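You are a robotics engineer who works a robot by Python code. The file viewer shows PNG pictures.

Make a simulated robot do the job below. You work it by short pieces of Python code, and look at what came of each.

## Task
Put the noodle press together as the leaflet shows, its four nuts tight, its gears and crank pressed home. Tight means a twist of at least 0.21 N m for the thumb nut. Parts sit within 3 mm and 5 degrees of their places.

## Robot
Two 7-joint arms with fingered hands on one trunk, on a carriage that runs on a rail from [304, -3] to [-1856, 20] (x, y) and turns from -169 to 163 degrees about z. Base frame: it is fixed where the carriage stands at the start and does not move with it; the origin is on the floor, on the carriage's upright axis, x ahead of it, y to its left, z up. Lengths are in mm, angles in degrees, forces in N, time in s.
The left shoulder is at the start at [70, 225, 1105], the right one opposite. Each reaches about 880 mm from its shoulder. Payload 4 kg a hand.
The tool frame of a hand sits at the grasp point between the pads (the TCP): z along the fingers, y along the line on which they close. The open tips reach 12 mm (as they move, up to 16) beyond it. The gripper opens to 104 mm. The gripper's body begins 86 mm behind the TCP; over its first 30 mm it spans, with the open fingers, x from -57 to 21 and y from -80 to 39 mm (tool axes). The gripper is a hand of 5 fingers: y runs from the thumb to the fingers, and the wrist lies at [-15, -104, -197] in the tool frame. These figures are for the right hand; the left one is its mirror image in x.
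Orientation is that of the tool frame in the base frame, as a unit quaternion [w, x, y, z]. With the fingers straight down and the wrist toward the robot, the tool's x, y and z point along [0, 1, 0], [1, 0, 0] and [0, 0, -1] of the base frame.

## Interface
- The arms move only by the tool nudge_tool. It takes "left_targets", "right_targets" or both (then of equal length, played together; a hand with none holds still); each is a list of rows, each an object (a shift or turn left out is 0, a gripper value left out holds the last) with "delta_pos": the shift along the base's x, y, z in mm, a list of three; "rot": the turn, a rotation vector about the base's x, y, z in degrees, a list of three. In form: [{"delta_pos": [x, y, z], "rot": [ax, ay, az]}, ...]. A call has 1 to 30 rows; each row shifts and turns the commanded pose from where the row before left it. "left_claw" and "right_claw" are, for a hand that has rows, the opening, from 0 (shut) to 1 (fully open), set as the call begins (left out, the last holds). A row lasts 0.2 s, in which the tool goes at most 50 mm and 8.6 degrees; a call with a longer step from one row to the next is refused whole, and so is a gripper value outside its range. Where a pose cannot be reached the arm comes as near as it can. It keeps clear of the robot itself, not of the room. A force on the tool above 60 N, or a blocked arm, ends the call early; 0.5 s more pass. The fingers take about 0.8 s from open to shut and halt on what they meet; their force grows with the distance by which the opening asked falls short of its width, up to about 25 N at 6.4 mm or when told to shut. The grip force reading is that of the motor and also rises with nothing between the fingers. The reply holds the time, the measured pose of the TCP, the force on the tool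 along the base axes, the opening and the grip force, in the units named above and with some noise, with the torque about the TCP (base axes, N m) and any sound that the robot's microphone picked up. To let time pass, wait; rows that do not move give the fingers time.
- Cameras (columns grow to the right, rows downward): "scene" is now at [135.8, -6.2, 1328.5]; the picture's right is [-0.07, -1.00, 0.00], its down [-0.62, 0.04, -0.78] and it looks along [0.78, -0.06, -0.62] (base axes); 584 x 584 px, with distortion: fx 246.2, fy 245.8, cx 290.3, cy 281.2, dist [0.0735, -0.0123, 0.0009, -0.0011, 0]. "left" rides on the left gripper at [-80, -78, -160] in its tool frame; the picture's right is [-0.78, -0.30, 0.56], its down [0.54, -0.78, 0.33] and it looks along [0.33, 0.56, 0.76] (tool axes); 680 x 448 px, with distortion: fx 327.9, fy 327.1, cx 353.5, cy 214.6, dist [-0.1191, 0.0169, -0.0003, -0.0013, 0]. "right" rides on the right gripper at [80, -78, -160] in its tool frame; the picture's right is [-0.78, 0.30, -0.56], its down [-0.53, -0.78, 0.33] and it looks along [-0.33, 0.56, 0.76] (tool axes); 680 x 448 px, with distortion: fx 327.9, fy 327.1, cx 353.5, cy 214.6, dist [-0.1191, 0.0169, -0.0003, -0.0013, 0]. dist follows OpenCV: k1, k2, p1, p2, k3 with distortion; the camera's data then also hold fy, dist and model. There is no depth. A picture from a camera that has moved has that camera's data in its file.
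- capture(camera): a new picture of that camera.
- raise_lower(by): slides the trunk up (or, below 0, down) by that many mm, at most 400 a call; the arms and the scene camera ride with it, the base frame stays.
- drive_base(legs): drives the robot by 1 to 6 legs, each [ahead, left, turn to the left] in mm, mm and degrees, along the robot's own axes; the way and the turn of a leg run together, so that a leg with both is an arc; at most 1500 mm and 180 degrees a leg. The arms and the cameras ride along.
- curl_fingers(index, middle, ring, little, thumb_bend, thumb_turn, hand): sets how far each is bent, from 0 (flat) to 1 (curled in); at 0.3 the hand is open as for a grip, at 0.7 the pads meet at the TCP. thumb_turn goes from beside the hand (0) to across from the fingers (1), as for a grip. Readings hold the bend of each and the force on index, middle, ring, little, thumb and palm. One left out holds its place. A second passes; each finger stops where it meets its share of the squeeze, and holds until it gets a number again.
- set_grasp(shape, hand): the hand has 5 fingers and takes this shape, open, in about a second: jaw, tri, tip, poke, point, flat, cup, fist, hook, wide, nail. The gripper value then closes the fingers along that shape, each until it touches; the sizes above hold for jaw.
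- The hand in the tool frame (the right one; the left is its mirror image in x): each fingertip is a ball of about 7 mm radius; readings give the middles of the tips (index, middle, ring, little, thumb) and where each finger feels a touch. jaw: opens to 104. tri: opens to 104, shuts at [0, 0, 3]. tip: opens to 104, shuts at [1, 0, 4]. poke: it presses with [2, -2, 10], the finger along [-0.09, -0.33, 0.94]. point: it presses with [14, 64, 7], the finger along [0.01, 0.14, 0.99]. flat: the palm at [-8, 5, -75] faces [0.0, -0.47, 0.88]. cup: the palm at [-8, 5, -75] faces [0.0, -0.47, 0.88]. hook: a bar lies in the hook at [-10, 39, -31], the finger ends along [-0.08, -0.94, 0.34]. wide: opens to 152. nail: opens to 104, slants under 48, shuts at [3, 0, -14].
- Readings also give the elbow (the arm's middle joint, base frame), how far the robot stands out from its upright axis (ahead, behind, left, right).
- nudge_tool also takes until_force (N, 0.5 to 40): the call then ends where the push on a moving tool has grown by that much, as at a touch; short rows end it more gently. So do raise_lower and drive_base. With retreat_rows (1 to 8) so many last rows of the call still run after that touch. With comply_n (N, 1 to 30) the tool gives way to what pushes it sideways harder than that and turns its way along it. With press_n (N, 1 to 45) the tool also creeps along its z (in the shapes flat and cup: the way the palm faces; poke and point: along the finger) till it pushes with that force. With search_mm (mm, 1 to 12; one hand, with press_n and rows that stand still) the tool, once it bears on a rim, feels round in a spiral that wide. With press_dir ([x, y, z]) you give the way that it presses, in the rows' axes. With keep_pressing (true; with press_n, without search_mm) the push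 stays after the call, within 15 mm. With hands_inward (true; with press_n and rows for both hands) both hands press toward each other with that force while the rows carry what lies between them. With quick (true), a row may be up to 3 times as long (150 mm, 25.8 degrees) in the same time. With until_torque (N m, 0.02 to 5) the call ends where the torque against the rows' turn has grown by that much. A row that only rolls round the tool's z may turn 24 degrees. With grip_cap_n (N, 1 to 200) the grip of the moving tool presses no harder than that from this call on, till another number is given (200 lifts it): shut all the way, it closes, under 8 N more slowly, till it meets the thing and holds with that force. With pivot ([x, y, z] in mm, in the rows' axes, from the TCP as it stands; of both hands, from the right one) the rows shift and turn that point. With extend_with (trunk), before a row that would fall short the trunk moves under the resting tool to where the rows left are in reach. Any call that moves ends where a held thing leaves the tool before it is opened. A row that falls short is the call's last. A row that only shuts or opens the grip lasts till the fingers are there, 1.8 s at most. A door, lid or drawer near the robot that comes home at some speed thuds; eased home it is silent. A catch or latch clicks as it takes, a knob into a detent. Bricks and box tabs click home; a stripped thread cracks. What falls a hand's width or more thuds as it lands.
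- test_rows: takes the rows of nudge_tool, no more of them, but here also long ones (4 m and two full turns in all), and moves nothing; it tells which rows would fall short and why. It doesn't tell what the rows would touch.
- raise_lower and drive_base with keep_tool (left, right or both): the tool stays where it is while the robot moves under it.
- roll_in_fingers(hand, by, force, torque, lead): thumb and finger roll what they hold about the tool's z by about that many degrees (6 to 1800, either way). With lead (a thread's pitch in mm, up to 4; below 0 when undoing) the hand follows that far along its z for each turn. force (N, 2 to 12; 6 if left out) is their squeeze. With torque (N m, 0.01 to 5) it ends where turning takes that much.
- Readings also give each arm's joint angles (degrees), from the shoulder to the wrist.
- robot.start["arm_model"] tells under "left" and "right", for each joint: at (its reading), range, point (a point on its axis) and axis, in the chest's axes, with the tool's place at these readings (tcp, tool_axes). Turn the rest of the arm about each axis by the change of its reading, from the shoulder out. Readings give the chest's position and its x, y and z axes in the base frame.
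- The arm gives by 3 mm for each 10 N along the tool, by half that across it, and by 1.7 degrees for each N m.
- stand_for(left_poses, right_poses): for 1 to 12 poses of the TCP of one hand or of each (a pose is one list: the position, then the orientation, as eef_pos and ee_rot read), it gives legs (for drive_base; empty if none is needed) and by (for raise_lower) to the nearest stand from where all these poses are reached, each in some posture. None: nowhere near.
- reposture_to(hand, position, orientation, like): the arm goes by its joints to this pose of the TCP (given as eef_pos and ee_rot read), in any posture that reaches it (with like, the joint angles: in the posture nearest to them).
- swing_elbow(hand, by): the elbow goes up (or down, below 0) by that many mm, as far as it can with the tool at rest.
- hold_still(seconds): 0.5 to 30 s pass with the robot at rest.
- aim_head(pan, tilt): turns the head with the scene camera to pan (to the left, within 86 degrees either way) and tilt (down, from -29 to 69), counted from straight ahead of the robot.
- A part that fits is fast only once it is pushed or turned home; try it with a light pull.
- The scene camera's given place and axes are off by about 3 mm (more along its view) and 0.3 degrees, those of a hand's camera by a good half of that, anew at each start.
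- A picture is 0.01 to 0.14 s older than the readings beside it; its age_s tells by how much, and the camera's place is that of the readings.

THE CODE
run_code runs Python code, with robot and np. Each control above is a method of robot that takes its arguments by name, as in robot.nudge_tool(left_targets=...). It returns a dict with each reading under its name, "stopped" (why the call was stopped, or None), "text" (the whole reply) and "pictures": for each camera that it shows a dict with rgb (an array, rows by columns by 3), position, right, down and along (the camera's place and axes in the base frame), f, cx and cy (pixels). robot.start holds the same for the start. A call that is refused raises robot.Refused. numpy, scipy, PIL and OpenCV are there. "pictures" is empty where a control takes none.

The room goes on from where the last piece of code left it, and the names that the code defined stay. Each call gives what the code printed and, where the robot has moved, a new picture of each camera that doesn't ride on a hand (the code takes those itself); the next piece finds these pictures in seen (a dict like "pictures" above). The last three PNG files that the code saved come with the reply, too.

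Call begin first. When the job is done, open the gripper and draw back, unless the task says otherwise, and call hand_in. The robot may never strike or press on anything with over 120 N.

Request:
begin()

```text
The code runs in /workdir/runs/start0.
t: 0.0
left_eef_pos: [570.5, 124.2, 1040.4]
left_ee_rot: [0.0, 0.707, 0.708, -0.001]
left_wrist_force: [0.0, 0.3, 0.0]
left_torque: [0.03, -0.02, -0.01]
left_finger_gap: 103.3
left_grasp_force: 0.0
left_shape: jaw
left_bend: [0.3, 0.3, 0.3, 0.3, 0.3, 0.97]
left_finger forces: [0.1, 0.1, 0.1, 0.1, 0.0, 0.1]
left_fingertips: [[-6.1, 58.3, 3.1], [11.1, 58.8, 3.4], [27.6, 60.0, -0.1], [43.1, 56.7, -18.6], [-0.9, -58.2, 2.1]]
left_joint angles: [85.4, 34.8, -60.7, 106.8, 58.7, -101.1, 60.2]
left_elbow: [361.6, 407.9, 1092.8]
right_eef_pos: [483.1, -390.7, 1008.1]
right_ee_rot: [0.0, 0.707, 0.707, 0.0]
right_wrist_force: [0.2, 1.0, -0.4]
right_torque: [0.0, -0.02, 0.0]
right_finger_gap: 103.4
right_grasp_force: 0.1
right_shape: jaw
right_bend: [0.3, 0.3, 0.3, 0.3, 0.3, 0.97]
right_finger forces: [0.0, 0.0, 0.0, 0.0, 0.1, 0.0]
right_fingertips: [[6.3, 58.2, 2.9], [-11.3, 59.8, 4.3], [-27.9, 59.2, 0.0], [-42.4, 57.5, -19.1], [-0.2, -59.1, 2.5]]
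right_joint angles: [63.8, 84.4, -43.3, 118.9, -102.5, 78.3, -146.5]
right_elbow: [120.1, -561.2, 1098.6]
trunk travel left (down, up): [-600.0, 340.0]
robot x, y, heading: [-1.8, -0.4, -0.1]
stands out: [646.0, 2078.0, 480.0, 631.0]
chest position: [0.0, 0.7, 1104.7]
chest axes: [[1.0, 0.0, 0.0], [0.0, 1.0, 0.0], [0.0, 0.0, 1.0]]
head pan, tilt: [-4.1, 38.5]
at 0 s; pictures: scene
```

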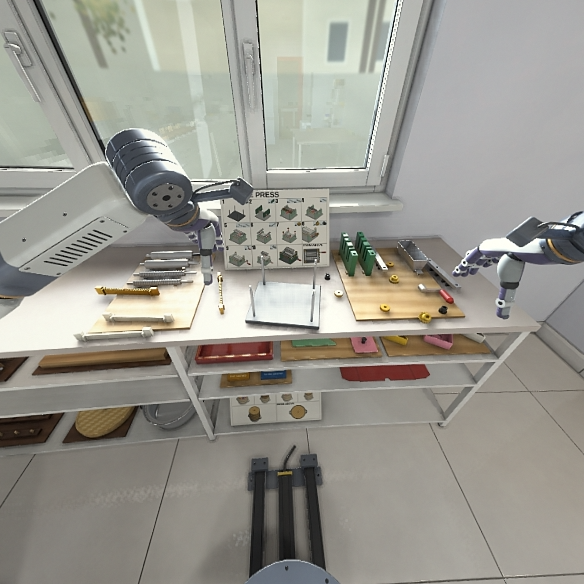

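```python
import cv2, os, json
from PIL import Image
print(robot.start.keys())
print(robot.start['arm_model'])
for c in ['scene','left','right']:
    r=robot.capture(camera=c)
    p=r['pictures'][c]
    print({k:v for k,v in p.items() if k!='rgb'})
    im=Image.fromarray(p['rgb'])
    if c=='scene':
        im=im.crop((60,170,500,380)).resize((1760,840),Image.LANCZOS)
    else: im=im.resize((1360,896),Image.LANCZOS)
    im.save(c+'.png')
print(r['text'])
```

```text
dict_keys(['stopped', 'text', 't', 'left_eef_pos', 'left_ee_rot', 'left_wrist_force', 'left_torque', 'left_finger_gap', 'left_grasp_force', 'left_shape', 'left_bend', 'left_finger forces', 'left_fingertips', 'left_joint angles', 'left_elbow', 'right_eef_pos', 'right_ee_rot', 'right_wrist_force', 'right_torque', 'right_finger_gap', 'right_grasp_force', 'right_shape', 'right_bend', 'right_finger forces', 'right_fingertips', 'right_joint angles', 'right_elbow', 'trunk travel left (down, up)', 'robot x, y, heading', 'stands out', 'chest position', 'chest axes', 'head pan, tilt', 'pictures', 'arm_model'])
{'left': {'at': [85.43, 34.76, -60.74, 106.81, 58.65, -101.08, 60.21], 'range': [[-66.0, 170.0], [-23.0, 147.0], [-147.0, 147.0], [2.0, 144.0], [-164.0, 164.0], [-115.0, 115.0], [-172.0, 172.0]], 'point': [[70.0, 155.0, 0.0], [70.0, 225.0, 0.0], [153.5, 283.1, -6.7], [359.1, 404.5, -13.3], [406.1, 324.1, 33.9], [465.9, 138.9, 131.2], [499.0, 138.9, 87.2]], 'axis': [[0.0, -1.0, 0.0], [0.0796, 0.0, 0.9968], [-0.8189, -0.5701, 0.0654], [0.2083, -0.4015, -0.8919], [-0.275, 0.851, -0.4473], [-0.6932, -0.4979, -0.5211], [-0.6009, 0.0001, 0.7993]], 'slides': [False, False, False, False, False, False, False], 'tcp': [570.1, 123.9, -66.2], 'tool_axes': [[-0.0009, 1.0, -0.0008], [1.0, 0.0009, -0.0012], [-0.0012, -0.0008,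 -1.0]]}, 'right': {'at': [63.82, 84.38, -43.32, 118.95, -102.55, 78.25, -146.49], 'range': [[-66.0, 170.0], [-23.0, 147.0], [-147.0, 147.0], [2.0, 144.0], [-164.0, 164.0], [-115.0, 115.0], [-172.0, 172.0]], 'point': [[70.0, -155.0, 0.0], [70.0, -225.0, 0.0], [78.9, -326.5, -4.4], [118.5, -562.0, -7.7], [208.4, -523.5, 28.7], [376.9, -405.9, 100.2], [410.1, -405.9, 56.2]], 'axis': [[0.0, -1.0, 0.0], [-0.4411, 0.0, -0.8975], [0.0878, -0.9952, -0.0432], [-0.3471, -0.0712, 0.9351], [0.7745, 0.5405, 0.3286], [-0.4408, 0.8338, -0.3324], [0.6019, -0.0002, -0.7986]], 'slides': [False, False, False, False, False, False, False], 'tcp': [481.4, -390.9, -97.1], 'tool_axes': [[0.0002, 1.0, -0.0001], [1.0, -0.0002, 0.0001], [0.0001, -0.0001, -1.0]]}}
{'position': array([ 135.8,   -6.2, 1328.5]), 'right': array([-0.072 , -0.9974,  0.    ]), 'down': array([-0.6207,  0.0448, -0.7828]), 'along': array([ 0.7808, -0.0564, -0.6223]), 'f': 246.2, 'cx': 290.3, 'cy': 281.2, 'fy': 245.8, 'dist': array([ 0.0735, -0.0123,  0.0009, -0.0011,  0.    ]), 'model': 'radial', 'age_s': 0.021}
{'position': array([ 493.5,   44.9, 1197. ]), 'right': array([-0.2975, -0.7763, -0.5557]), 'down': array([-0.7773,  0.5348, -0.3313]), 'along': array([ 0.5544,  0.3334, -0.7626]), 'f': 327.9, 'cx': 353.5, 'cy': 214.6, 'fy': 327.1, 'dist': array([-0.1191,  0.0169, -0.0003, -0.0013,  0.    ]), 'model': 'radial', 'age_s': 0.028}
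{'position': array([ 404.2, -311. , 1167.7]), 'right': array([ 0.2952, -0.7761,  0.5573]), 'down': array([-0.7771, -0.5344, -0.3325]), 'along': array([ 0.5558, -0.3349, -0.7609]), 'f': 327.9, 'cx': 353.5, 'cy': 214.6, 'fy': 327.1, 'dist': array([-0.1191,  0.0169, -0.0003, -0.0013,  0.    ]), 'model': 'radial', 'age_s': 0.019}
taken
at 0 s; pictures: scene.png, left.png, right.png
```

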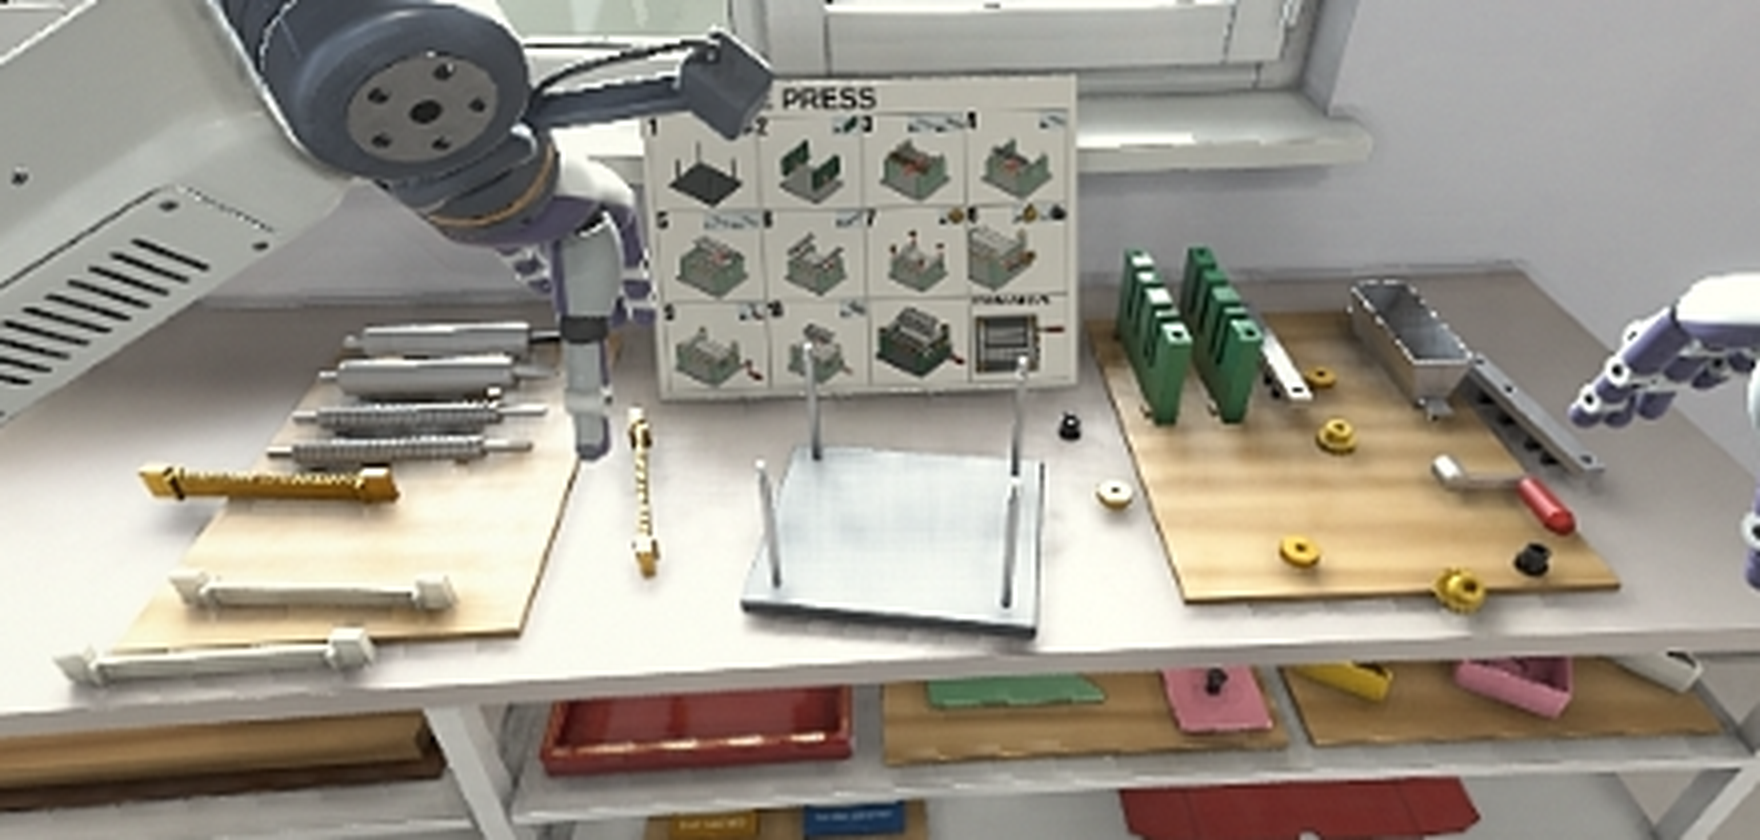

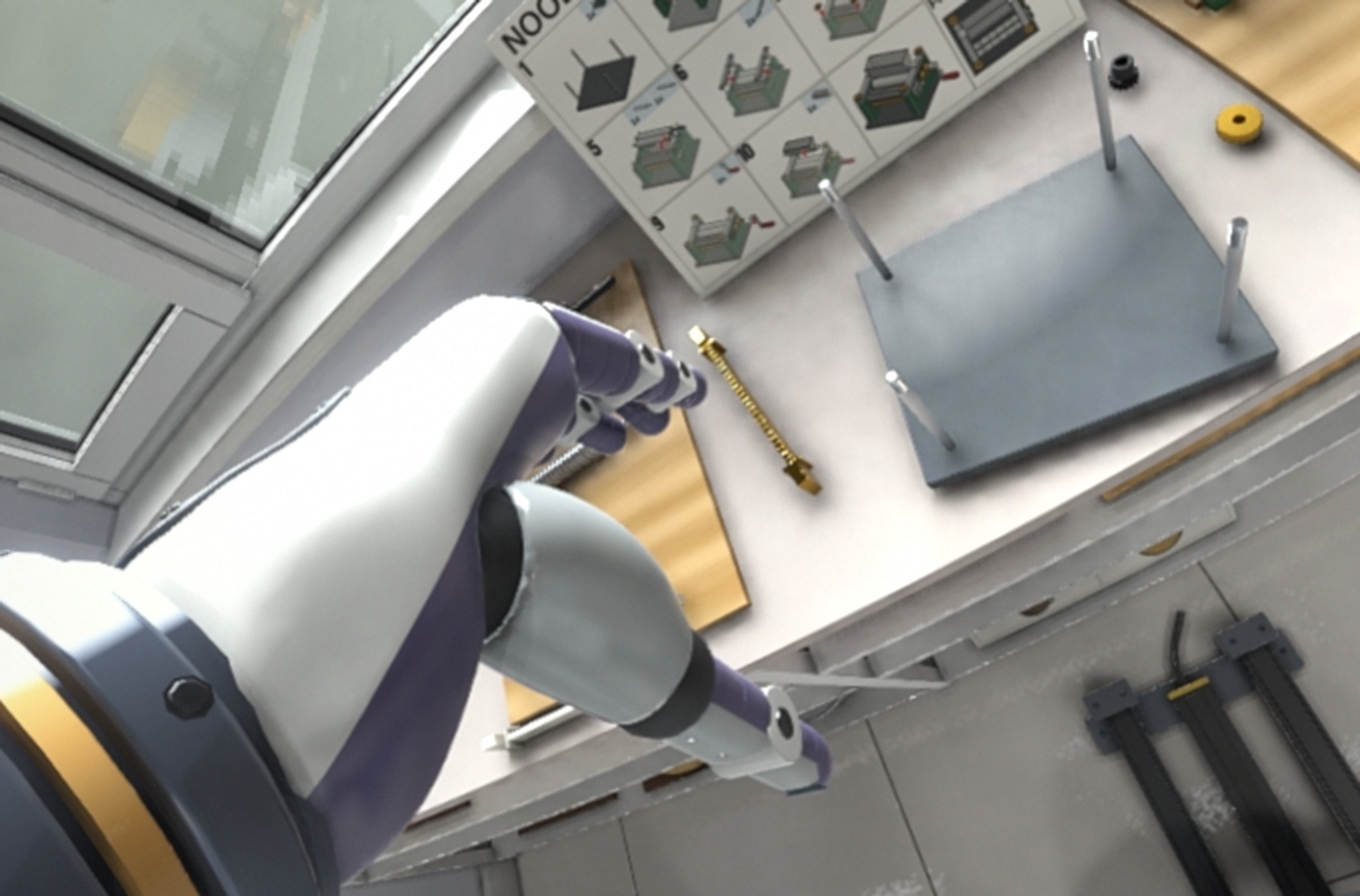

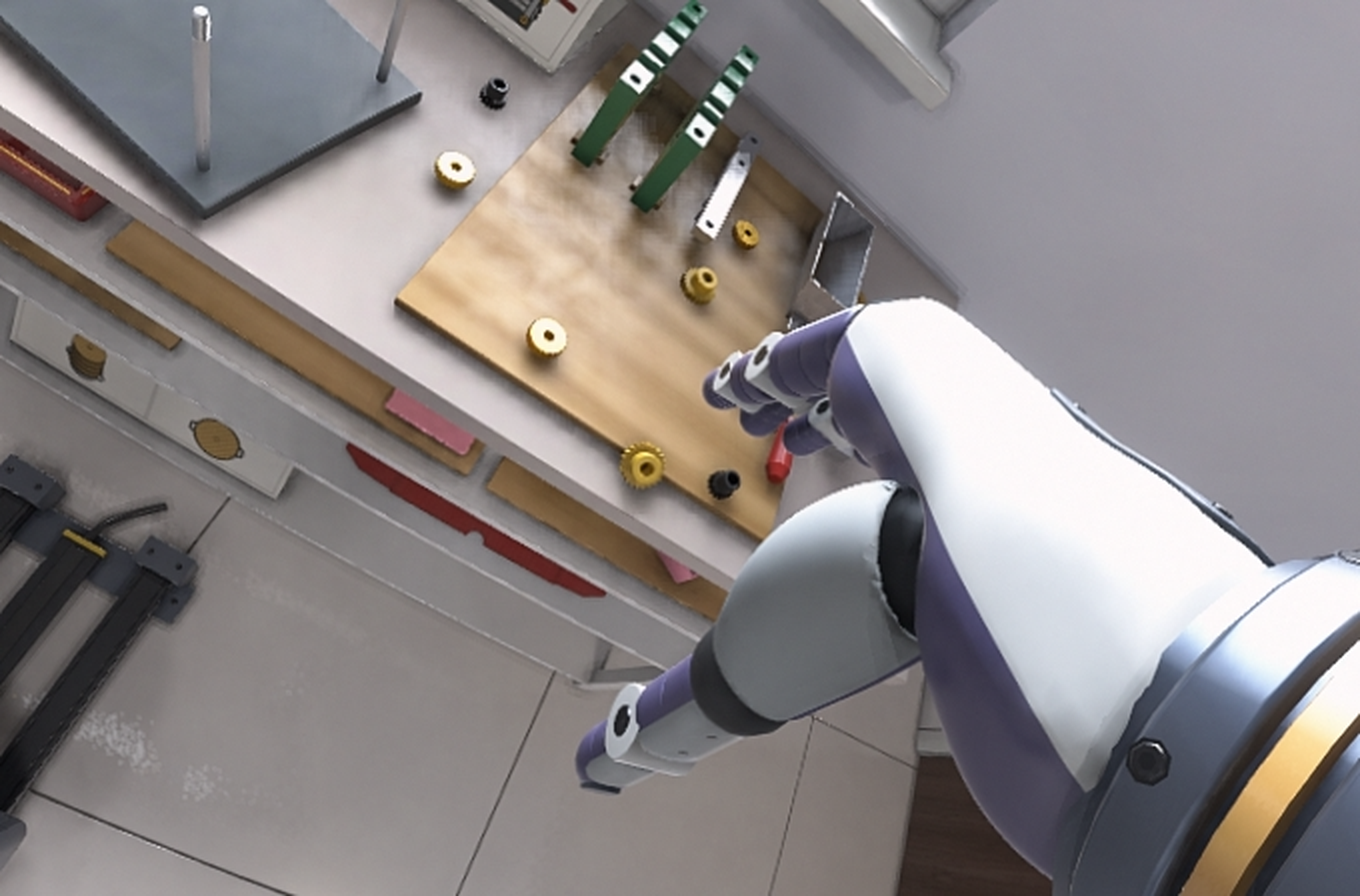

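```python
lib = r'''
import numpy as np, cv2, pickle
from PIL import Image, ImageDraw
from scipy.spatial.transform import Rotation as Rot
np.set_printoptions(precision=2, suppress=True, linewidth=160)
def Kof(p): return np.array([[p['f'],0,p['cx']],[0,p.get('fy',p['f']),p['cy']],[0,0,1.]])
def Rof(p):
    M=np.array([p['right'],p['down'],p['along']]).T
    u,s,vt=np.linalg.svd(M); return u@vt
def ray(p,uv):
    x=cv2.undistortPointsIter(np.array([[uv]],float),Kof(p),np.array(p['dist'],float),None,None,(3,50,1e-10))[0,0]
    d=Rof(p)@np.array([x[0],x[1],1.]); return np.array(p['position'],float), d/np.linalg.norm(d)
def proj(p,X):
    X=np.array(X,float); sh=X.shape
    Xc=(X.reshape(-1,3)-p['position'])@Rof(p)
    x=Xc[:,0]/Xc[:,2]; y=Xc[:,1]/Xc[:,2]; k1,k2,p1,p2,k3=p['dist']; r2=x*x+y*y
    f=1+k1*r2+k2*r2*r2+k3*r2**3
    xd=x*f+2*p1*x*y+p2*(r2+2*x*x); yd=y*f+p1*(r2+2*y*y)+2*p2*x*y
    o=np.stack([p['f']*xd+p['cx'],p.get('fy',p['f'])*yd+p['cy']],1)
    o[(Xc[:,2]<=0)|(r2>3.5)]=-9999
    return o.reshape(sh[:-1]+(2,))
def onz(p,uv,z):
    o,d=ray(p,uv); return o+d*(z-o[2])/d[2]
def onplane(p,uv,P,n):
    o,d=ray(p,uv); n=np.array(n,float); return o+d*((np.array(P)-o)@n)/(d@n)
def tri(*obs):
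    A=np.zeros((3,3)); b=np.zeros(3)
    for p,uv in obs:
        o,d=ray(p,uv); M=np.eye(3)-np.outer(d,d); A+=M; b+=M@o
    X=np.linalg.solve(A,b)
    res=[np.linalg.norm(proj(p,X)-np.array(uv)) for p,uv in obs]
    return X,np.array(res)
def cap(c):
    return robot.capture(camera=c)['pictures'][c]
def capn(c,n=3):
    ps=[cap(c) for i in range(n)]
    p=dict(ps[-1]); p['rgb']=np.mean([q['rgb'].astype(float) for q in ps],0).round().astype(np.uint8)
    for k in ['position','right','down','along']: p[k]=np.mean([q[k] for q in ps],0)
    return p
def save(p,name,box=None,s=2,pts=None,grid=0,gamma=1.0):
    a=p['rgb'] if isinstance(p,dict) else p
    if gamma!=1: a=(255*(a/255.)**gamma).astype(np.uint8)
    im=Image.fromarray(a)
    if box is None: box=(0,0,im.size[0],im.size[1])
    box=tuple(int(v) for v in box)
    im=im.crop(box).resize((int((box[2]-box[0])*s),int((box[3]-box[1])*s)),Image.BICUBIC)
    d=ImageDraw.Draw(im)
    if grid:
        for u in range((box[0]//grid+1)*grid,box[2],grid):
            x=(u+.5-box[0])*s; d.line([x,0,x,8],fill=(255,0,0)); d.text((x+2,8),str(u),fill=(255,0,0))
            for v in range((box[1]//grid+1)*grid,box[3],grid):
                y=(v+.5-box[1])*s; d.line([x-2,y,x+2,y],fill=(255,0,0)); d.line([x,y-2,x,y+2],fill=(255,0,0))
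        for v in range((box[1]//grid+1)*grid,box[3],grid):
            y=(v+.5-box[1])*s; d.line([0,y,8,y],fill=(255,0,0)); d.text((10,y-4),str(v),fill=(255,0,0))
    if pts is not None:
        for q in pts:
            q=np.array(q,float)
            if q.ndim==1:
                uv=proj(p,q) if len(q)==3 else q
                x,y=(uv[0]+.5-box[0])*s,(uv[1]+.5-box[1])*s
                d.line([x-5,y,x+5,y],fill=(255,0,255)); d.line([x,y-5,x,y+5],fill=(255,0,255))
            else:
                uv=proj(p,q)
                if (uv>-9000).all(): d.line([((u+.5-box[0])*s,(v+.5-box[1])*s) for u,v in uv],fill=(0,255,255))
    im.save(name+'.png'); return im
def warp(p,O,ex,ey,w,h,s):
    # picture of plane: top-left O, right ex, down ey, w x h mm, s px/mm
    u=(np.arange(int(w*s))+.5)/s; v=(np.arange(int(h*s))+.5)/s
    X=np.array(O,float)+u[None,:,None]*np.array(ex,float)+v[:,None,None]*np.array(ey,float)
    m=proj(p,X).astype(np.float32)
    return cv2.remap(p['rgb'],m[...,0],m[...,1],cv2.INTER_CUBIC)
def top(p,z,x0,x1,y0,y1,s=4,name=None,g=10,gamma=1.0):
    # seen from above, x up, y to the left
    a=warp(p,[x1,y1,z],[0,-1,0],[-1,0,0],y1-y0,x1-x0,s)
    if gamma!=1: a=(255*(a/255.)**gamma).astype(np.uint8)
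    im=Image.fromarray(a); d=ImageDraw.Draw(im)
    if g:
      for y in np.arange(np.ceil(y0/g)*g,y1,g):
        u=(y1-y)*s; d.text((u+1,1),str(int(y)),fill=(255,0,0))
        for x in np.arange(np.ceil(x0/g)*g,x1,g):
            v=(x1-x)*s; d.line([u-2,v,u+2,v],fill=(255,0,0)); d.line([u,v-2,u,v+2],fill=(255,0,0))
      for x in np.arange(np.ceil(x0/g)*g,x1,g):
        d.text((1,(x1-x)*s-5),str(int(x)),fill=(255,0,0))
    if name: im.save(name+'.png')
    return im
def hcat(ims,name):
    W=sum(i.size[0] for i in ims); H=max(i.size[1] for i in ims); o=Image.new('RGB',(W,H)); x=0
    for i in ims: o.paste(i,(x,0)); x+=i.size[0]
    if name: o.save(name+'.png')
    return o
def vcat(ims,name):
    W=max(i.size[0] for i in ims); H=sum(i.size[1] for i in ims); o=Image.new('RGB',(W,H)); x=0
    for i in ims: o.paste(i,(0,x)); x+=i.size[1]
    if name: o.save(name+'.png')
    return o
def q2R(q): return Rot.from_quat([q[1],q[2],q[3],q[0]]).as_matrix()
def R2q(R):
    q=Rot.from_matrix(R).as_quat(); return [float(q[3]),float(q[0]),float(q[1]),float(q[2])]
def rv(v): return Rot.from_rotvec(np.radians(np.array(v,float))).as_matrix()
def Rz(a): return rv([0,0,a])
def Rx(a): return rv([a,0,0])
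def Ry(a): return rv([0,a,0])
def logR(R): return np.degrees(Rot.from_matrix(R).as_rotvec())
DOWN=np.array([[0,1,0],[1,0,0],[0,0,-1.]]).T
def unit(v): v=np.array(v,float); return v/np.linalg.norm(v)
'''
open('lib.py','w').write(lib); exec(lib)
S=capn('scene');L=capn('left');R_=capn('right')
sc=lambda x,y:(60+x/4-.5,170+y/4-.5); h=lambda x,y:(x/2-.5,y/2-.5)
print('near-left corner',tri((S,sc(745,600)),(L,h(929,482))))
print('near-right',tri((S,sc(1036,626)),(L,h(1277,350)),(R_,h(204,211))))
print('far-right',tri((S,sc(1044,463)),(L,h(1130,136)),(R_,h(421,93))))
print('stud NR top',tri((S,sc(1014,483)),(L,h(1239,222)),(R_,h(201,11))))
print('stud NL top',tri((S,sc(761,464)),(L,h(892,374))))
print('stud FL top',tri((S,sc(809,344)),(L,h(825,185))))
print('stud FR top',tri((S,sc(1023,358)),(L,h(1092,36))))
print('nut',tri((S,sc(1115,491)),(L,h(1239,119)),(R_,h(456,166))))
print('leaflet BL',tri((S,sc(662,402)),(L,h(703,297))))
print('leaflet TL',tri((S,sc(640,82)),(L,h(488,38))))
print('leaflet BR',tri((S,sc(1079,385)),(L,h(1087,22)),(R_,h(553,72))))
print('board corner',tri((S,sc(1186,598)),(R_,h(396,299))))
print('plate hole',tri((S,sc(1175,329)),(R_,h(636,78))))
```

```text
near-left corner (array([666.47,  93.37, 762.69]), array([0.19, 0.41]))
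near-right (array([ 621.33, -124.58,  764.79]), array([0.44, 1.04, 1.06]))
far-right (array([ 807.77, -160.98,  767.73]), array([0.62, 1.21, 0.63]))
stud NR top (array([ 645.08, -105.21,  886.98]), array([0.16, 0.43, 0.36]))
stud NL top (array([681.88,  68.83, 884.37]), array([0.21, 0.55]))
stud FL top (array([822.84,  38.53, 893.13]), array([0.32, 0.84]))
stud FR top (array([ 792.54, -133.42,  890.77]), array([0.33, 0.99]))
nut (array([ 767.86, -217.29,  766.59]), array([0.33, 0.66, 0.47]))
leaflet BL (array([971.6 , 199.39, 735.89]), array([0.24, 0.46]))
leaflet TL (array([1239.25,  218.74,  967.82]), array([0.01, 0.02]))
leaflet BR (array([ 937.18, -218.5 ,  759.72]), array([0.67, 1.65, 0.61]))
board corner (array([ 643.7 , -245.48,  763.41]), array([0.03, 0.06]))
plate hole (array([ 873.84, -285.52,  858.05]), array([0.9 , 2.14]))
at 0 s; pictures: none, as the robot has not moved
```

```python
top(S,757,450,1200,-850,750,s=1.2,name='a',g=50)
```

```text
at 0 s; pictures: a.png
```

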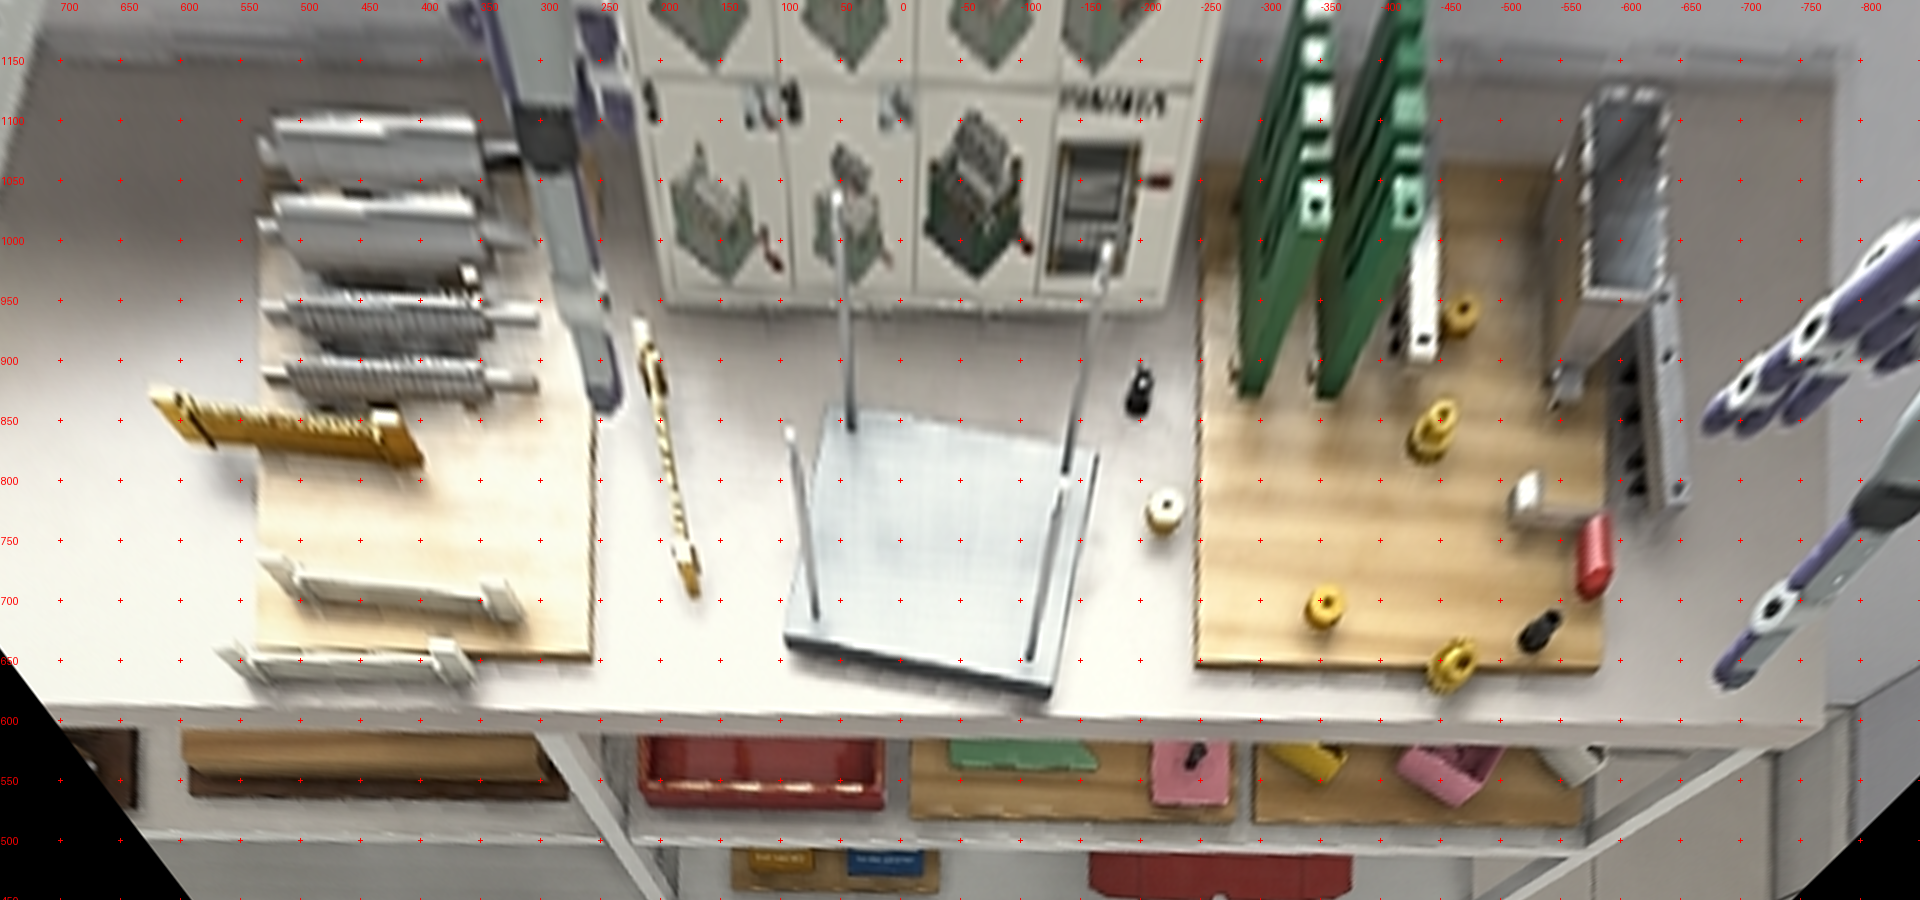

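```python
lib2=r'''
from scipy.optimize import least_squares
ST={}
def upd(r):
    for k,v in r.items():
        if k not in('pictures',): ST[k]=v
    return r
def pose(h): return np.array(ST[h+'_eef_pos'],float), q2R(ST[h+'_ee_rot'])
def F(h): return np.array(ST[h+'_wrist_force'],float)
def TQ(h): return np.array(ST[h+'_torque'],float)
def extra(r):
    skip=('t:','left_','right_','trunk travel','robot x','stands out','chest','head pan')
    return ' | '.join(l for l in r['text'].split('\n') if l.strip() and not l.startswith(skip))
def rep(h,r=None,full=False):
    P,R=pose(h)
    s='%s P%s F%s T%s gap %.1f ff%s'%(h[0],np.round(P,1),np.round(F(h),1),np.round(TQ(h),2),ST[h+'_finger_gap'],ST[h+'_finger forces'])
    if full: s+='\n   j%s z%s y%s elbow%s\n   tips%s'%(ST[h+'_joint angles'],np.round(R[:,2],3).tolist(),np.round(R[:,1],3).tolist(),ST[h+'_elbow'],ST[h+'_fingertips'])
    if r is not None:
        e=extra(r)
        if r.get('stopped') or e: s+='\n   STOP=%s :: %s'%(r.get('stopped'),e)
    print(s)
def mkrows(P0,R0,P1,R1,step=40,ang=8,n=None):
    d=np.array(P1,float)-P0; w=logR(R1@R0.T)
    if n is None: n=int(max(1,np.ceil(np.linalg.norm(d)/step),np.ceil(np.linalg.norm(w)/ang)))
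    return [{'delta_pos':(d/n).tolist(),'rot':(w/n).tolist()} for i in range(n)]
def nudge(h,rows,claw=None,**kw):
    a={h+'_targets':rows}
    if claw is not None: a[h+'_claw']=float(claw)
    return upd(robot.nudge_tool(**a,**kw))
Z0={'delta_pos':[0,0,0],'rot':[0,0,0]}
def go(h,P=None,R=None,step=40,ang=8,claw=None,fix=0,quiet=False,tol=0.4,**kw):
    P0,R0=pose(h)
    P=P0 if P is None else np.array(P,float); R=R0 if R is None else R
    rows=mkrows(P0,R0,P,R,step,ang)
    while rows:
        r=nudge(h,rows[:30],claw,**kw); rows=rows[30:]
        if r['stopped']: break
    for i in range(fix):
        if r['stopped']: break
        P0,R0=pose(h)
        if np.linalg.norm(P-P0)<tol and np.linalg.norm(logR(R@R0.T))<0.25: break
        if np.linalg.norm(P-P0)>15: break
        r=nudge(h,mkrows(P0,R0,P,R,step,ang)+[Z0])
    P0,R0=pose(h); e=np.linalg.norm(P-P0); ea=np.linalg.norm(logR(R@R0.T))
    if not quiet or r['stopped'] or e>3 or ea>1.5:
        rep(h,r)
        if e>3 or ea>1.5: print('   off by %.1f mm %.1f deg'%(e,ea), ST[h+'_joint angles'])
    return r
def rel(h,d,w=(0,0,0),step=40,ang=8,claw=None,still=0,quiet=False,**kw):
    rows=mkrows(np.zeros(3),np.eye(3),d,rv(w),step,ang)+[Z0]*still
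    while rows:
        r=nudge(h,rows[:30],claw,**kw); rows=rows[30:]
        if r['stopped']: break
    if not quiet or r['stopped']: rep(h,r)
    return r
def still(t=0.5): return upd(robot.hold_still(seconds=t))
def test(h,wps):
    P0,R0=pose(h); rows=[]
    for P,R in wps:
        rows+=mkrows(P0,R0,P,R,n=1); P0,R0=np.array(P,float),R
    r=robot.test_rows(**{h+'_targets':rows}); return r['text']
AM=robot.start['arm_model']
def fk(h,q,chest=None,full=False):
    m=AM[h]; Rm=np.eye(3); t=np.zeros(3); pts=[]
    for i in range(7):
        a=unit(m['axis'][i]); c=np.array(m['point'][i]); Ri=rv(a*(q[i]-m['at'][i]))
        pts.append(Rm@c+t)
        t=Rm@(c-Ri@c)+t; Rm=Rm@Ri
    P=Rm@np.array(m['tcp'])+t; R=Rm@np.array(m['tool_axes']).T
    C,A=chest if chest is not None else (np.array(ST['chest position']),np.array(ST['chest axes']).T)
    if full: return A@P+C,A@R,np.array(pts)@A.T+C
    return A@P+C,A@R
def ik(h,P,R,q0=None,chest=None,margin=3,w0=0.02):
    rg=np.array(AM[h]['range']); lo=rg[:,0]+margin; hi=rg[:,1]-margin
    q0=np.clip(np.array(ST[h+'_joint angles'] if q0 is None else q0,float),lo+.1,hi-.1)
    def f(q):
        p,r=fk(h,q,chest); return np.r_[p-P,3*logR(r@R.T),w0*(q-q0)]
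    s=least_squares(f,q0,bounds=(lo,hi),max_nfev=60)
    return s.x,float(np.linalg.norm(s.fun[:6]))
def camR(h):
    if h=='right': M=np.array([[-.7761,.2952,-.5573],[-.5344,-.7771,.3325],[-.3349,.5558,.7609]]).T; c=np.array([79.7,-78.9,-159.6])
    else: M=np.array([[-.7763,-.2975,.5557],[.5348,-.7773,.3313],[.3334,.5544,.7626]]).T; c=np.array([-79.5,-77.5,-157.])
    return c,M
def campose(h,P,R):
    c,M=camR(h); W=R@M
    return dict(position=P+R@c,right=W[:,0],down=W[:,1],along=W[:,2],f=327.9,fy=327.1,cx=353.5,cy=214.6,dist=np.array([-0.1191,0.0169,-0.0003,-0.0013,0]))
'''
open('lib2.py','w').write(lib2); exec(lib2)
upd(robot.start)
r=go('left',[520,260,1050],DOWN)
print(r['text'])
r=upd(robot.drive_base(legs=[[230,0,0]]))
print(r['text'])
for hh in ['left','right']: print(fk(hh,ST[hh+'_joint angles'])[0],pose(hh)[0])
```

```text
l P[ 523.2  261.  1049.8] F[ 0.   1.2 -1.2] T[-0.03 -0.01 -0.01] gap 103.3 ff[0.0, 0.0, 0.0, 0.1, 0.0, 0.0]
   STOP=None :: left joints allow a turn about the tool's z of: [200.0, -140.0]
   off by 3.4 mm 0.2 deg [80.3, 57.9, -50.7, 117.0, 68.4, -97.8, 49.4]
t: 1.4
left_eef_pos: [523.2, 261.0, 1049.8]
left_ee_rot: [0.001, 0.707, 0.707, -0.001]
left_wrist_force: [0.0, 1.2, -1.2]
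left_torque: [-0.03, -0.01, -0.01]
left_finger_gap: 103.3
left_grasp_force: 0.1
left_shape: jaw
left_bend: [0.3, 0.3, 0.3, 0.3, 0.3, 0.97]
left_finger forces: [0.0, 0.0, 0.0, 0.1, 0.0, 0.0]
left_fingertips: [[-6.1, 58.3, 3.1], [11.1, 58.8, 3.4], [27.6, 60.0, -0.1], [43.1, 56.7, -18.6], [-0.9, -58.2, 2.1]]
left_joint angles: [80.3, 57.9, -50.7, 117.0, 68.4, -97.8, 49.4]
left_elbow: [262.0, 505.6, 1084.2]
right_eef_pos: [483.2, -391.0, 1007.9]
right_ee_rot: [0.0, 0.707, 0.707, 0.0]
right_wrist_force: [-0.4, -0.3, 0.5]
right_torque: [0.01, -0.03, 0.04]
right_finger_gap: 103.4
right_grasp_force: 0.1
right_shape: jaw
right_bend: [0.3, 0.3, 0.3, 0.3, 0.3, 0.97]
right_finger forces: [0.0, 0.0, 0.0, 0.0, 0.0, 0.0]
right_fingertips: [[6.3, 58.2, 2.9], [-11.3, 59.8, 4.3], [-27.9, 59.2, 0.0], [-42.4, 57.5, -19.1], [-0.2, -59.1, 2.5]]
right_joint angles: [63.8, 84.4, -43.3, 118.9, -102.5, 78.2, -146.5]
right_elbow: [115.5, -564.6, 1096.7]
left joints allow a turn about the tool's z of: [200.0, -140.0]
trunk travel left (down, up): [-600.0, 340.0]
robot x, y, heading: [-1.8, -0.4, -0.1]
stands out: [599.0, 2078.0, 583.0, 632.0]
chest position: [0.1, 0.4, 1104.7]
chest axes: [[1.0, -0.0001, -0.0001], [0.0001, 1.0, 0.0003], [0.0001, -0.0003, 1.0]]
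head pan, tilt: [-4.1, 38.5]
t: 3.5
left_eef_pos: [751.9, 253.7, 1050.1]
left_ee_rot: [-0.001, 0.709, 0.705, -0.001]
left_wrist_force: [-0.3, -0.2, 0.2]
left_torque: [0.04, -0.03, -0.02]
left_finger_gap: 103.7
left_grasp_force: 0.0
left_shape: jaw
left_bend: [0.3, 0.3, 0.3, 0.3, 0.3, 0.97]
left_finger forces: [0.0, 0.1, 0.0, 0.1, 0.1, 0.0]
left_fingertips: [[-6.1, 58.3, 3.1], [11.1, 58.8, 3.4], [27.6, 60.0, -0.1], [43.1, 56.7, -18.6], [-0.9, -58.2, 2.1]]
left_joint angles: [80.4, 57.7, -50.8, 117.0, 68.4, -98.0, 49.5]
left_elbow: [493.8, 497.7, 1086.0]
right_eef_pos: [706.7, -397.4, 1007.8]
right_ee_rot: [0.0, 0.709, 0.705, 0.0]
right_wrist_force: [0.2, -0.1, 0.3]
right_torque: [0.03, -0.01, 0.0]
right_finger_gap: 103.4
right_grasp_force: 0.1
right_shape: jaw
right_bend: [0.3, 0.3, 0.3, 0.3, 0.3, 0.97]
right_finger forces: [0.0, 0.1, 0.1, 0.1, 0.0, 0.0]
right_fingertips: [[6.3, 58.2, 2.9], [-11.3, 59.8, 4.3], [-27.9, 59.2, 0.0], [-42.4, 57.5, -19.1], [-0.2, -59.1, 2.5]]
right_joint angles: [63.8, 84.4, -43.3, 119.0, -102.6, 78.3, -146.5]
right_elbow: [342.3, -563.9, 1098.8]
trunk travel left (down, up): [-600.0, 340.0]
robot x, y, heading: [228.3, -3.4, -0.1]
stands out: [599.0, 2304.0, 583.0, 631.0]
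chest position: [227.8, -3.1, 1105.1]
chest axes: [[1.0, -0.0072, -0.0007], [0.0072, 1.0, 0.0001], [0.0007, -0.0001, 1.0]]
head pan, tilt: [-4.1, 38.5]
[ 751.99  252.65 1049.98] [ 751.9  253.7 1050.1]
[ 706.08 -397.61 1007.57] [ 706.7 -397.4 1007.8]
at 3 s; pictures: scene
```

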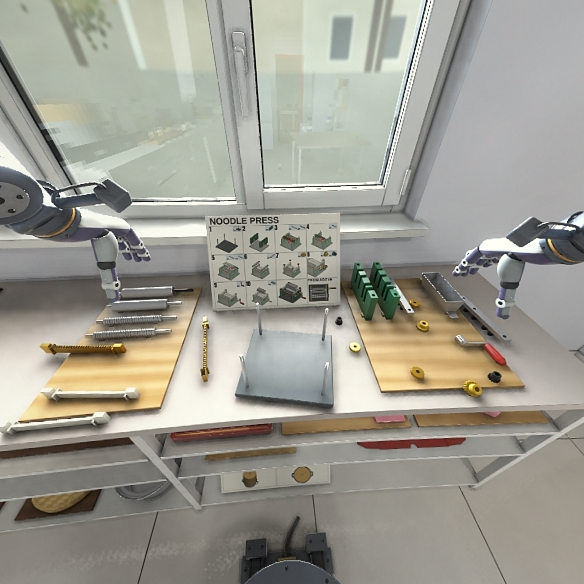

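```python
S2=capn('scene',4)
save(S2,'a',(190,200,360,330),8,grid=10)
save(S,'b',(200,175,350,285),8,grid=10)
```

```text
at 3 s; pictures: a.png, b.png
```

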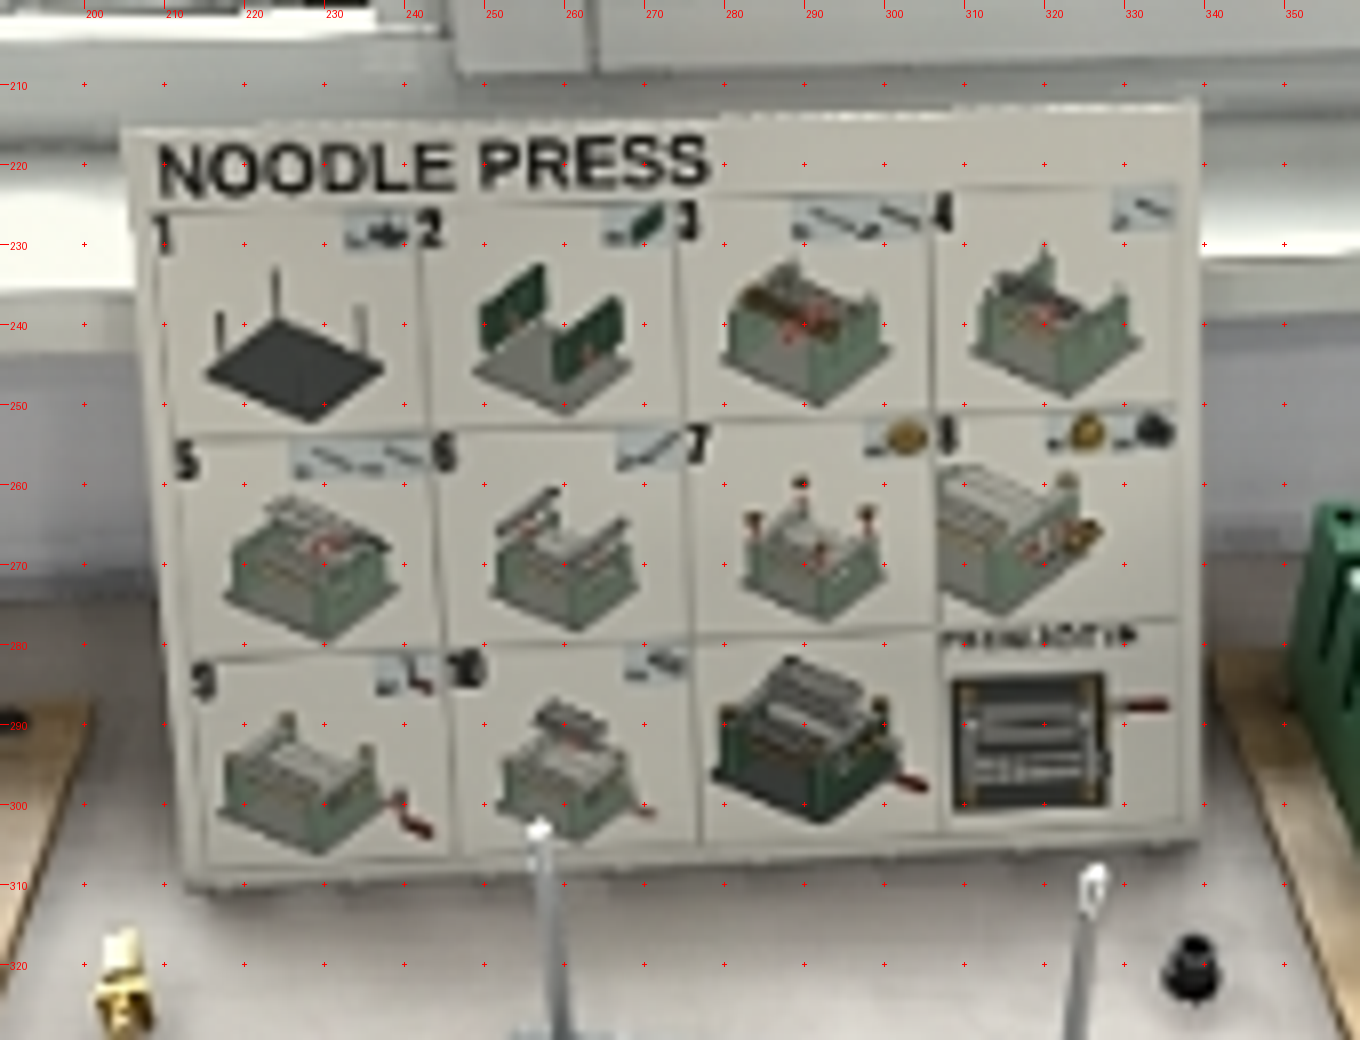

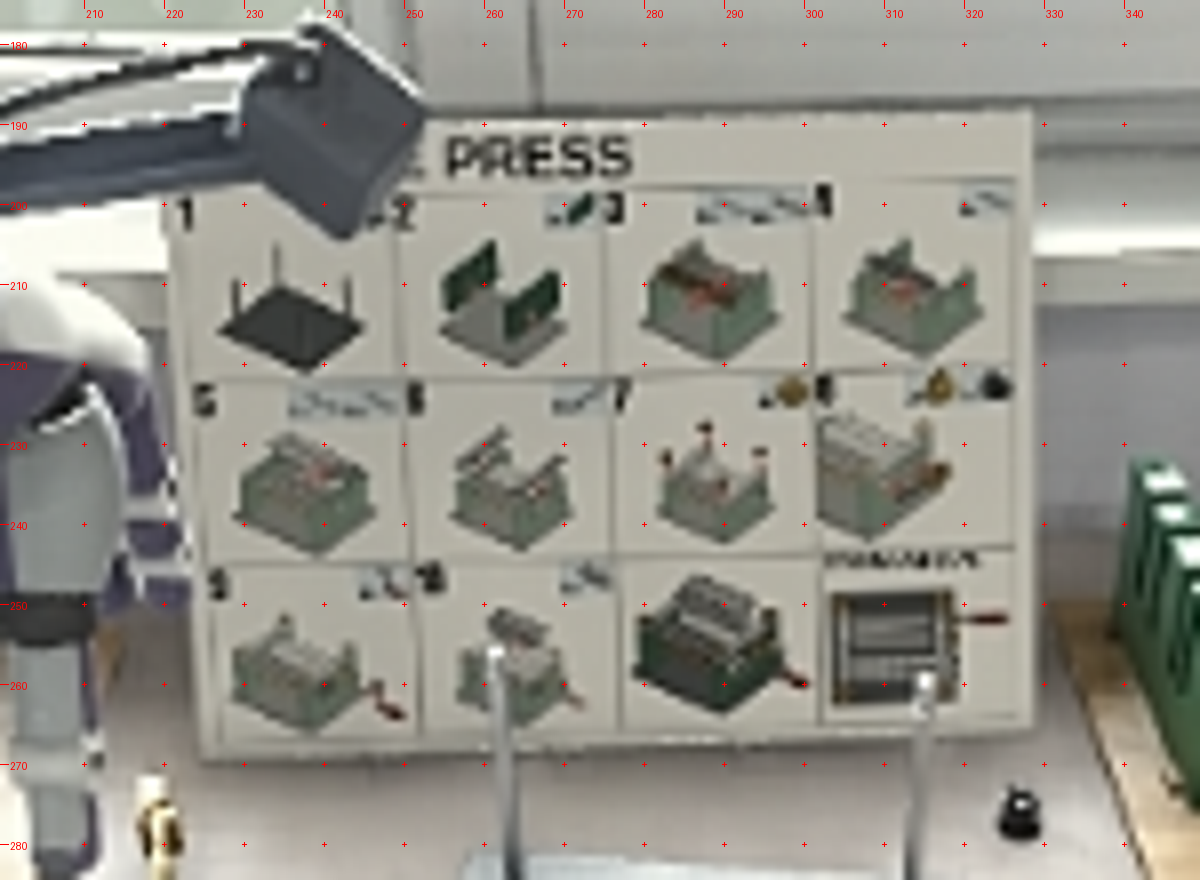

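```python
TL=tri((S2,(204.7,215.5)),(L,h(488,38)));TR=tri((S2,(339.3,212.3)),(S,(328.6,188.3)))
BL=tri((S2,(212.5,310)),(L,h(703,293)),(S,(224.8,268.5)));BR=tri((S2,(339.2,304)),(S,(328.6,265)),(R_,h(553,70)))
print(TL,TR,BL,BR,sep='\n')
```

```text
(array([1102.52,  190.12, 1010.76]), array([1.2 , 1.96]))
(array([1094.62, -222.78, 1012.89]), array([0.2 , 0.17]))
(array([951.09, 193.02, 758.06]), array([0.79, 2.09, 0.46]))
(array([ 937.92, -217.37,  763.16]), array([0.28, 0.25, 0.51]))
at 3 s; pictures: none, as the robot has not moved
```

```python
LO=np.array([1102.5,193,1012.]); Lex=unit([-10,-413,0]); Ley=unit([-153,3.7,-254]); Ln=np.cross(Ley,Lex); print(Ln)
def handpts(h):
    p=[[6,59,3],[-11,59,4],[-28,60,0],[-43,57,-19],[0,-60,2],[10,66,-30],[-45,62,-45],[15,35,-85],[-50,35,-85],[10,-55,-40],[15,-50,-100],[-50,-50,-110],[80,-78,-160],[-15,-104,-197],[-15,-60,-140]]
    r=[9,9,9,9,9,10,10,12,12,14,18,15,30,55,45]
    p=np.array(p,float)
    if h=='left': p[:,0]*=-1
    return p,np.array(r,float)
studs0=np.array([[645,-105],[682,69],[823,38],[792,-133.]])
def clear_leaf(h,P,R):
    p,r=handpts(h); W=P+p@R.T
    c=[((W-LO)@Ln-r).min(),(W[:,2]-r-790).min()]
    for s in studs0:
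        d=np.hypot(np.linalg.norm(W[:,:2]-s,axis=1),np.maximum(W[:,2]-893,0))-r-4; c.append(d.min())
    # green plates
    d=np.sqrt(np.maximum(0,850-W[:,0])**2+np.maximum(0,W[:,1]+270)**2+np.maximum(0,W[:,2]-865)**2)-r; c.append(d.min())
    return min(c)
def panel(i):
    r_,c_=divmod(i,4); return LO+Lex*(10+98.5*(c_+.5))+Ley*(32+86*(r_+.5))
rng=np.random.default_rng(0)
def best_view(h,C,N=6000):
    best=None
    c,M=camR(h); cs=[C+Lex*a*52+Ley*b*45 for a in(-1,1) for b in (-1,1)]
    for k in range(N):
        R=Rz(rng.uniform(-10,50)*(1 if h=='right' else -1))@Ry(-rng.uniform(0,45))@Rx(rng.uniform(-20,20))@DOWN
        u=rng.uniform(100,330); v=rng.uniform(70,260)
        if h=='left': u=707-u
        d=R@M@unit([(u-353.5)/328,(v-214.6)/328,1]); D=rng.uniform(150,330)
        P=C-d*D-R@c
        cp=campose(h,P,R); uv=proj(cp,cs)
        if h=='left': uv[:,0]=707-uv[:,0]
        if uv[:,0].min()<30 or uv[:,1].min()<5 or uv[:,1].max()>440: continue
        if ((uv[:,0]>345)&(uv[:,1]>140)).any() or ((uv[:,0]>280)&(uv[:,1]>330)).any(): continue
        if clear_leaf(h,P,R)<28: continue
        J=np.array([uv[2]-uv[0]+uv[3]-uv[1],uv[1]-uv[0]+uv[3]-uv[2]])/np.array([[208],[180]])
        sc_=np.linalg.svd(J)[1][1]
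        if best is None or sc_>best[0]: best=(sc_,P,R)
    return best
views={}
for i in [3,2,7,11]:
    b=best_view('right',panel(i),2500); views[i]=b
    print(i,b[0],b[1],logR(b[2]@DOWN.T),ik('right',b[1],b[2]))
```

```text
[-0.86  0.02  0.52]
3 1.5533606856637376 [1018.96 -225.77 1015.11] [-13.49 -37.89  -9.49] (array([  97.32,   33.08, -101.74,   81.93, -161.  ,   62.17,  -99.13]), 0.07630504081888628)
2 1.6188422714000947 [1009.73 -153.28  988.13] [-14.5  -43.43  -3.12] (array([ 111.55,   18.69, -132.75,   84.42, -161.  ,   59.83,  -71.46]), 0.13610082450388072)
7 1.5036620504918377 [ 952.24 -249.26  939.01] [-11.36 -42.97  -4.46] (array([ 117.7 ,   27.95, -144.  ,   97.86, -161.  ,   59.76,  -62.33]), 22.024657147617173)
11 1.3121585456448408 [ 885.14 -220.75  884.46] [-20.29 -26.95 -10.97] (array([  94.24,   36.75, -113.17,  105.28, -161.  ,   82.86,  -88.57]), 0.07123272922580155)
at 3 s; pictures: none, as the robot has not moved
```

```python
P,R=pose('right')
for seed in ([80,58,-50,117,68,-98,49],[64,84,-43,119,78,-78,34]):
    print(ik('right',P,R,seed))
q1=ik('right',P+[0,0,60],R,[64,84,-43,119,78,-78,34])[0]
q0=np.array(ST['right_joint angles'])
for t in np.linspace(0,1,9): print(fk('right',q0+(q1-q0)*t)[0])
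for i,b in views.items(): print(i,ik('right',b[1],b[2],q1))
print(test('right',[(views[3][1],views[3][2])]))
```

```text
(array([ 72.69,  85.04, -52.83, 118.87,  78.02, -77.11,  33.65]), 0.010646015429002169)
(array([ 63.79,  84.31, -43.25, 118.87,  77.46, -78.25,  33.39]), 9.124066108396658e-05)
[ 706.08 -397.61 1007.57]
[ 719.06 -277.7  1076.25]
[ 722.5  -223.74 1198.12]
[ 738.79 -255.65 1313.13]
[ 773.53 -342.79 1362.85]
[ 809.82 -427.39 1327.33]
[ 820.13 -464.12 1233.5 ]
[ 785.37 -445.29 1132.57]
[ 706.7 -397.4 1067.8]
3 (array([ 73.4 ,  30.45, -63.75,  81.94,   5.02, -66.76,  57.36]), 0.01967743119833048)
2 (array([ 69.58,  25.84, -67.15,  84.43,  -5.33, -65.12,  61.56]), 0.023795708554489117)
7 (array([ 54.  ,  41.69, -56.68,  99.89,  -7.57, -60.3 ,  62.87]), 0.027397603510062703)
11 (array([ 61.26,  37.69, -70.83, 105.28,   1.19, -87.8 ,  64.11]), 0.01995860407479662)
every row is in reach
right fingertips at the last pose, as now bent (base frame): [[1066.0, -225.0, 1048.0], [1064.0, -241.0, 1051.0], [1058.0, -257.0, 1057.0], [1042.0, -266.0, 1072.0], [974.0, -221.0, 977.0]]
at 3 s; pictures: scene
```

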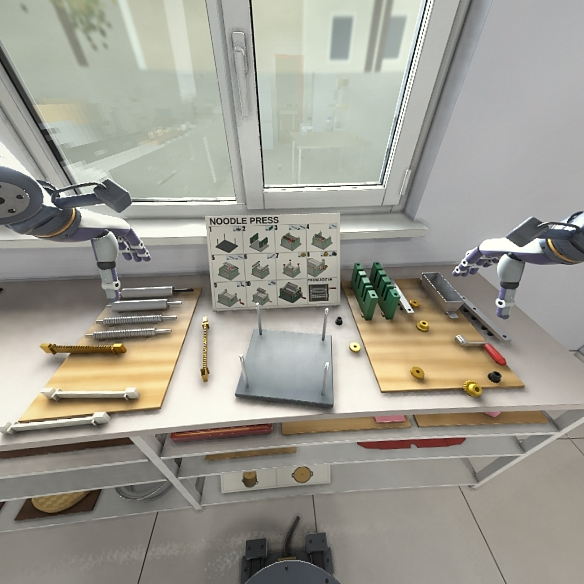

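```python
Pt=np.array([780,-330,1120.]); Rt=Ry(-20)@DOWN
qt=ik('right',Pt,Rt,q1)[0]; print(qt)
try:
    r=upd(robot.reposture_to(hand='right',position=Pt.tolist(),orientation=R2q(Rt),like=qt.tolist())); rep('right',r,True)
except robot.Refused as e: print(e)
```

```text
[ 75.89  67.11 -40.58 117.55  61.68 -83.17  40.65]
r P[ 780.6 -330.  1120.6] F[-0.1 -0.3  0.9] T[0.01 0.   0.01] gap 103.8 ff[0.0, 0.0, 0.1, 0.0, 0.1, 0.0]
   j[84.0, 70.5, -51.6, 117.7, 63.9, -78.5, 42.8] z[0.343, -0.0, -0.94] y[0.94, -0.001, 0.343] elbow[423.2, -544.1, 1106.0]
   tips[[6.3, 58.2, 2.9], [-11.3, 59.8, 4.3], [-27.9, 59.2, 0.0], [-42.4, 57.5, -19.1], [-0.2, -59.1, 2.5]]
at 8 s; pictures: scene
```

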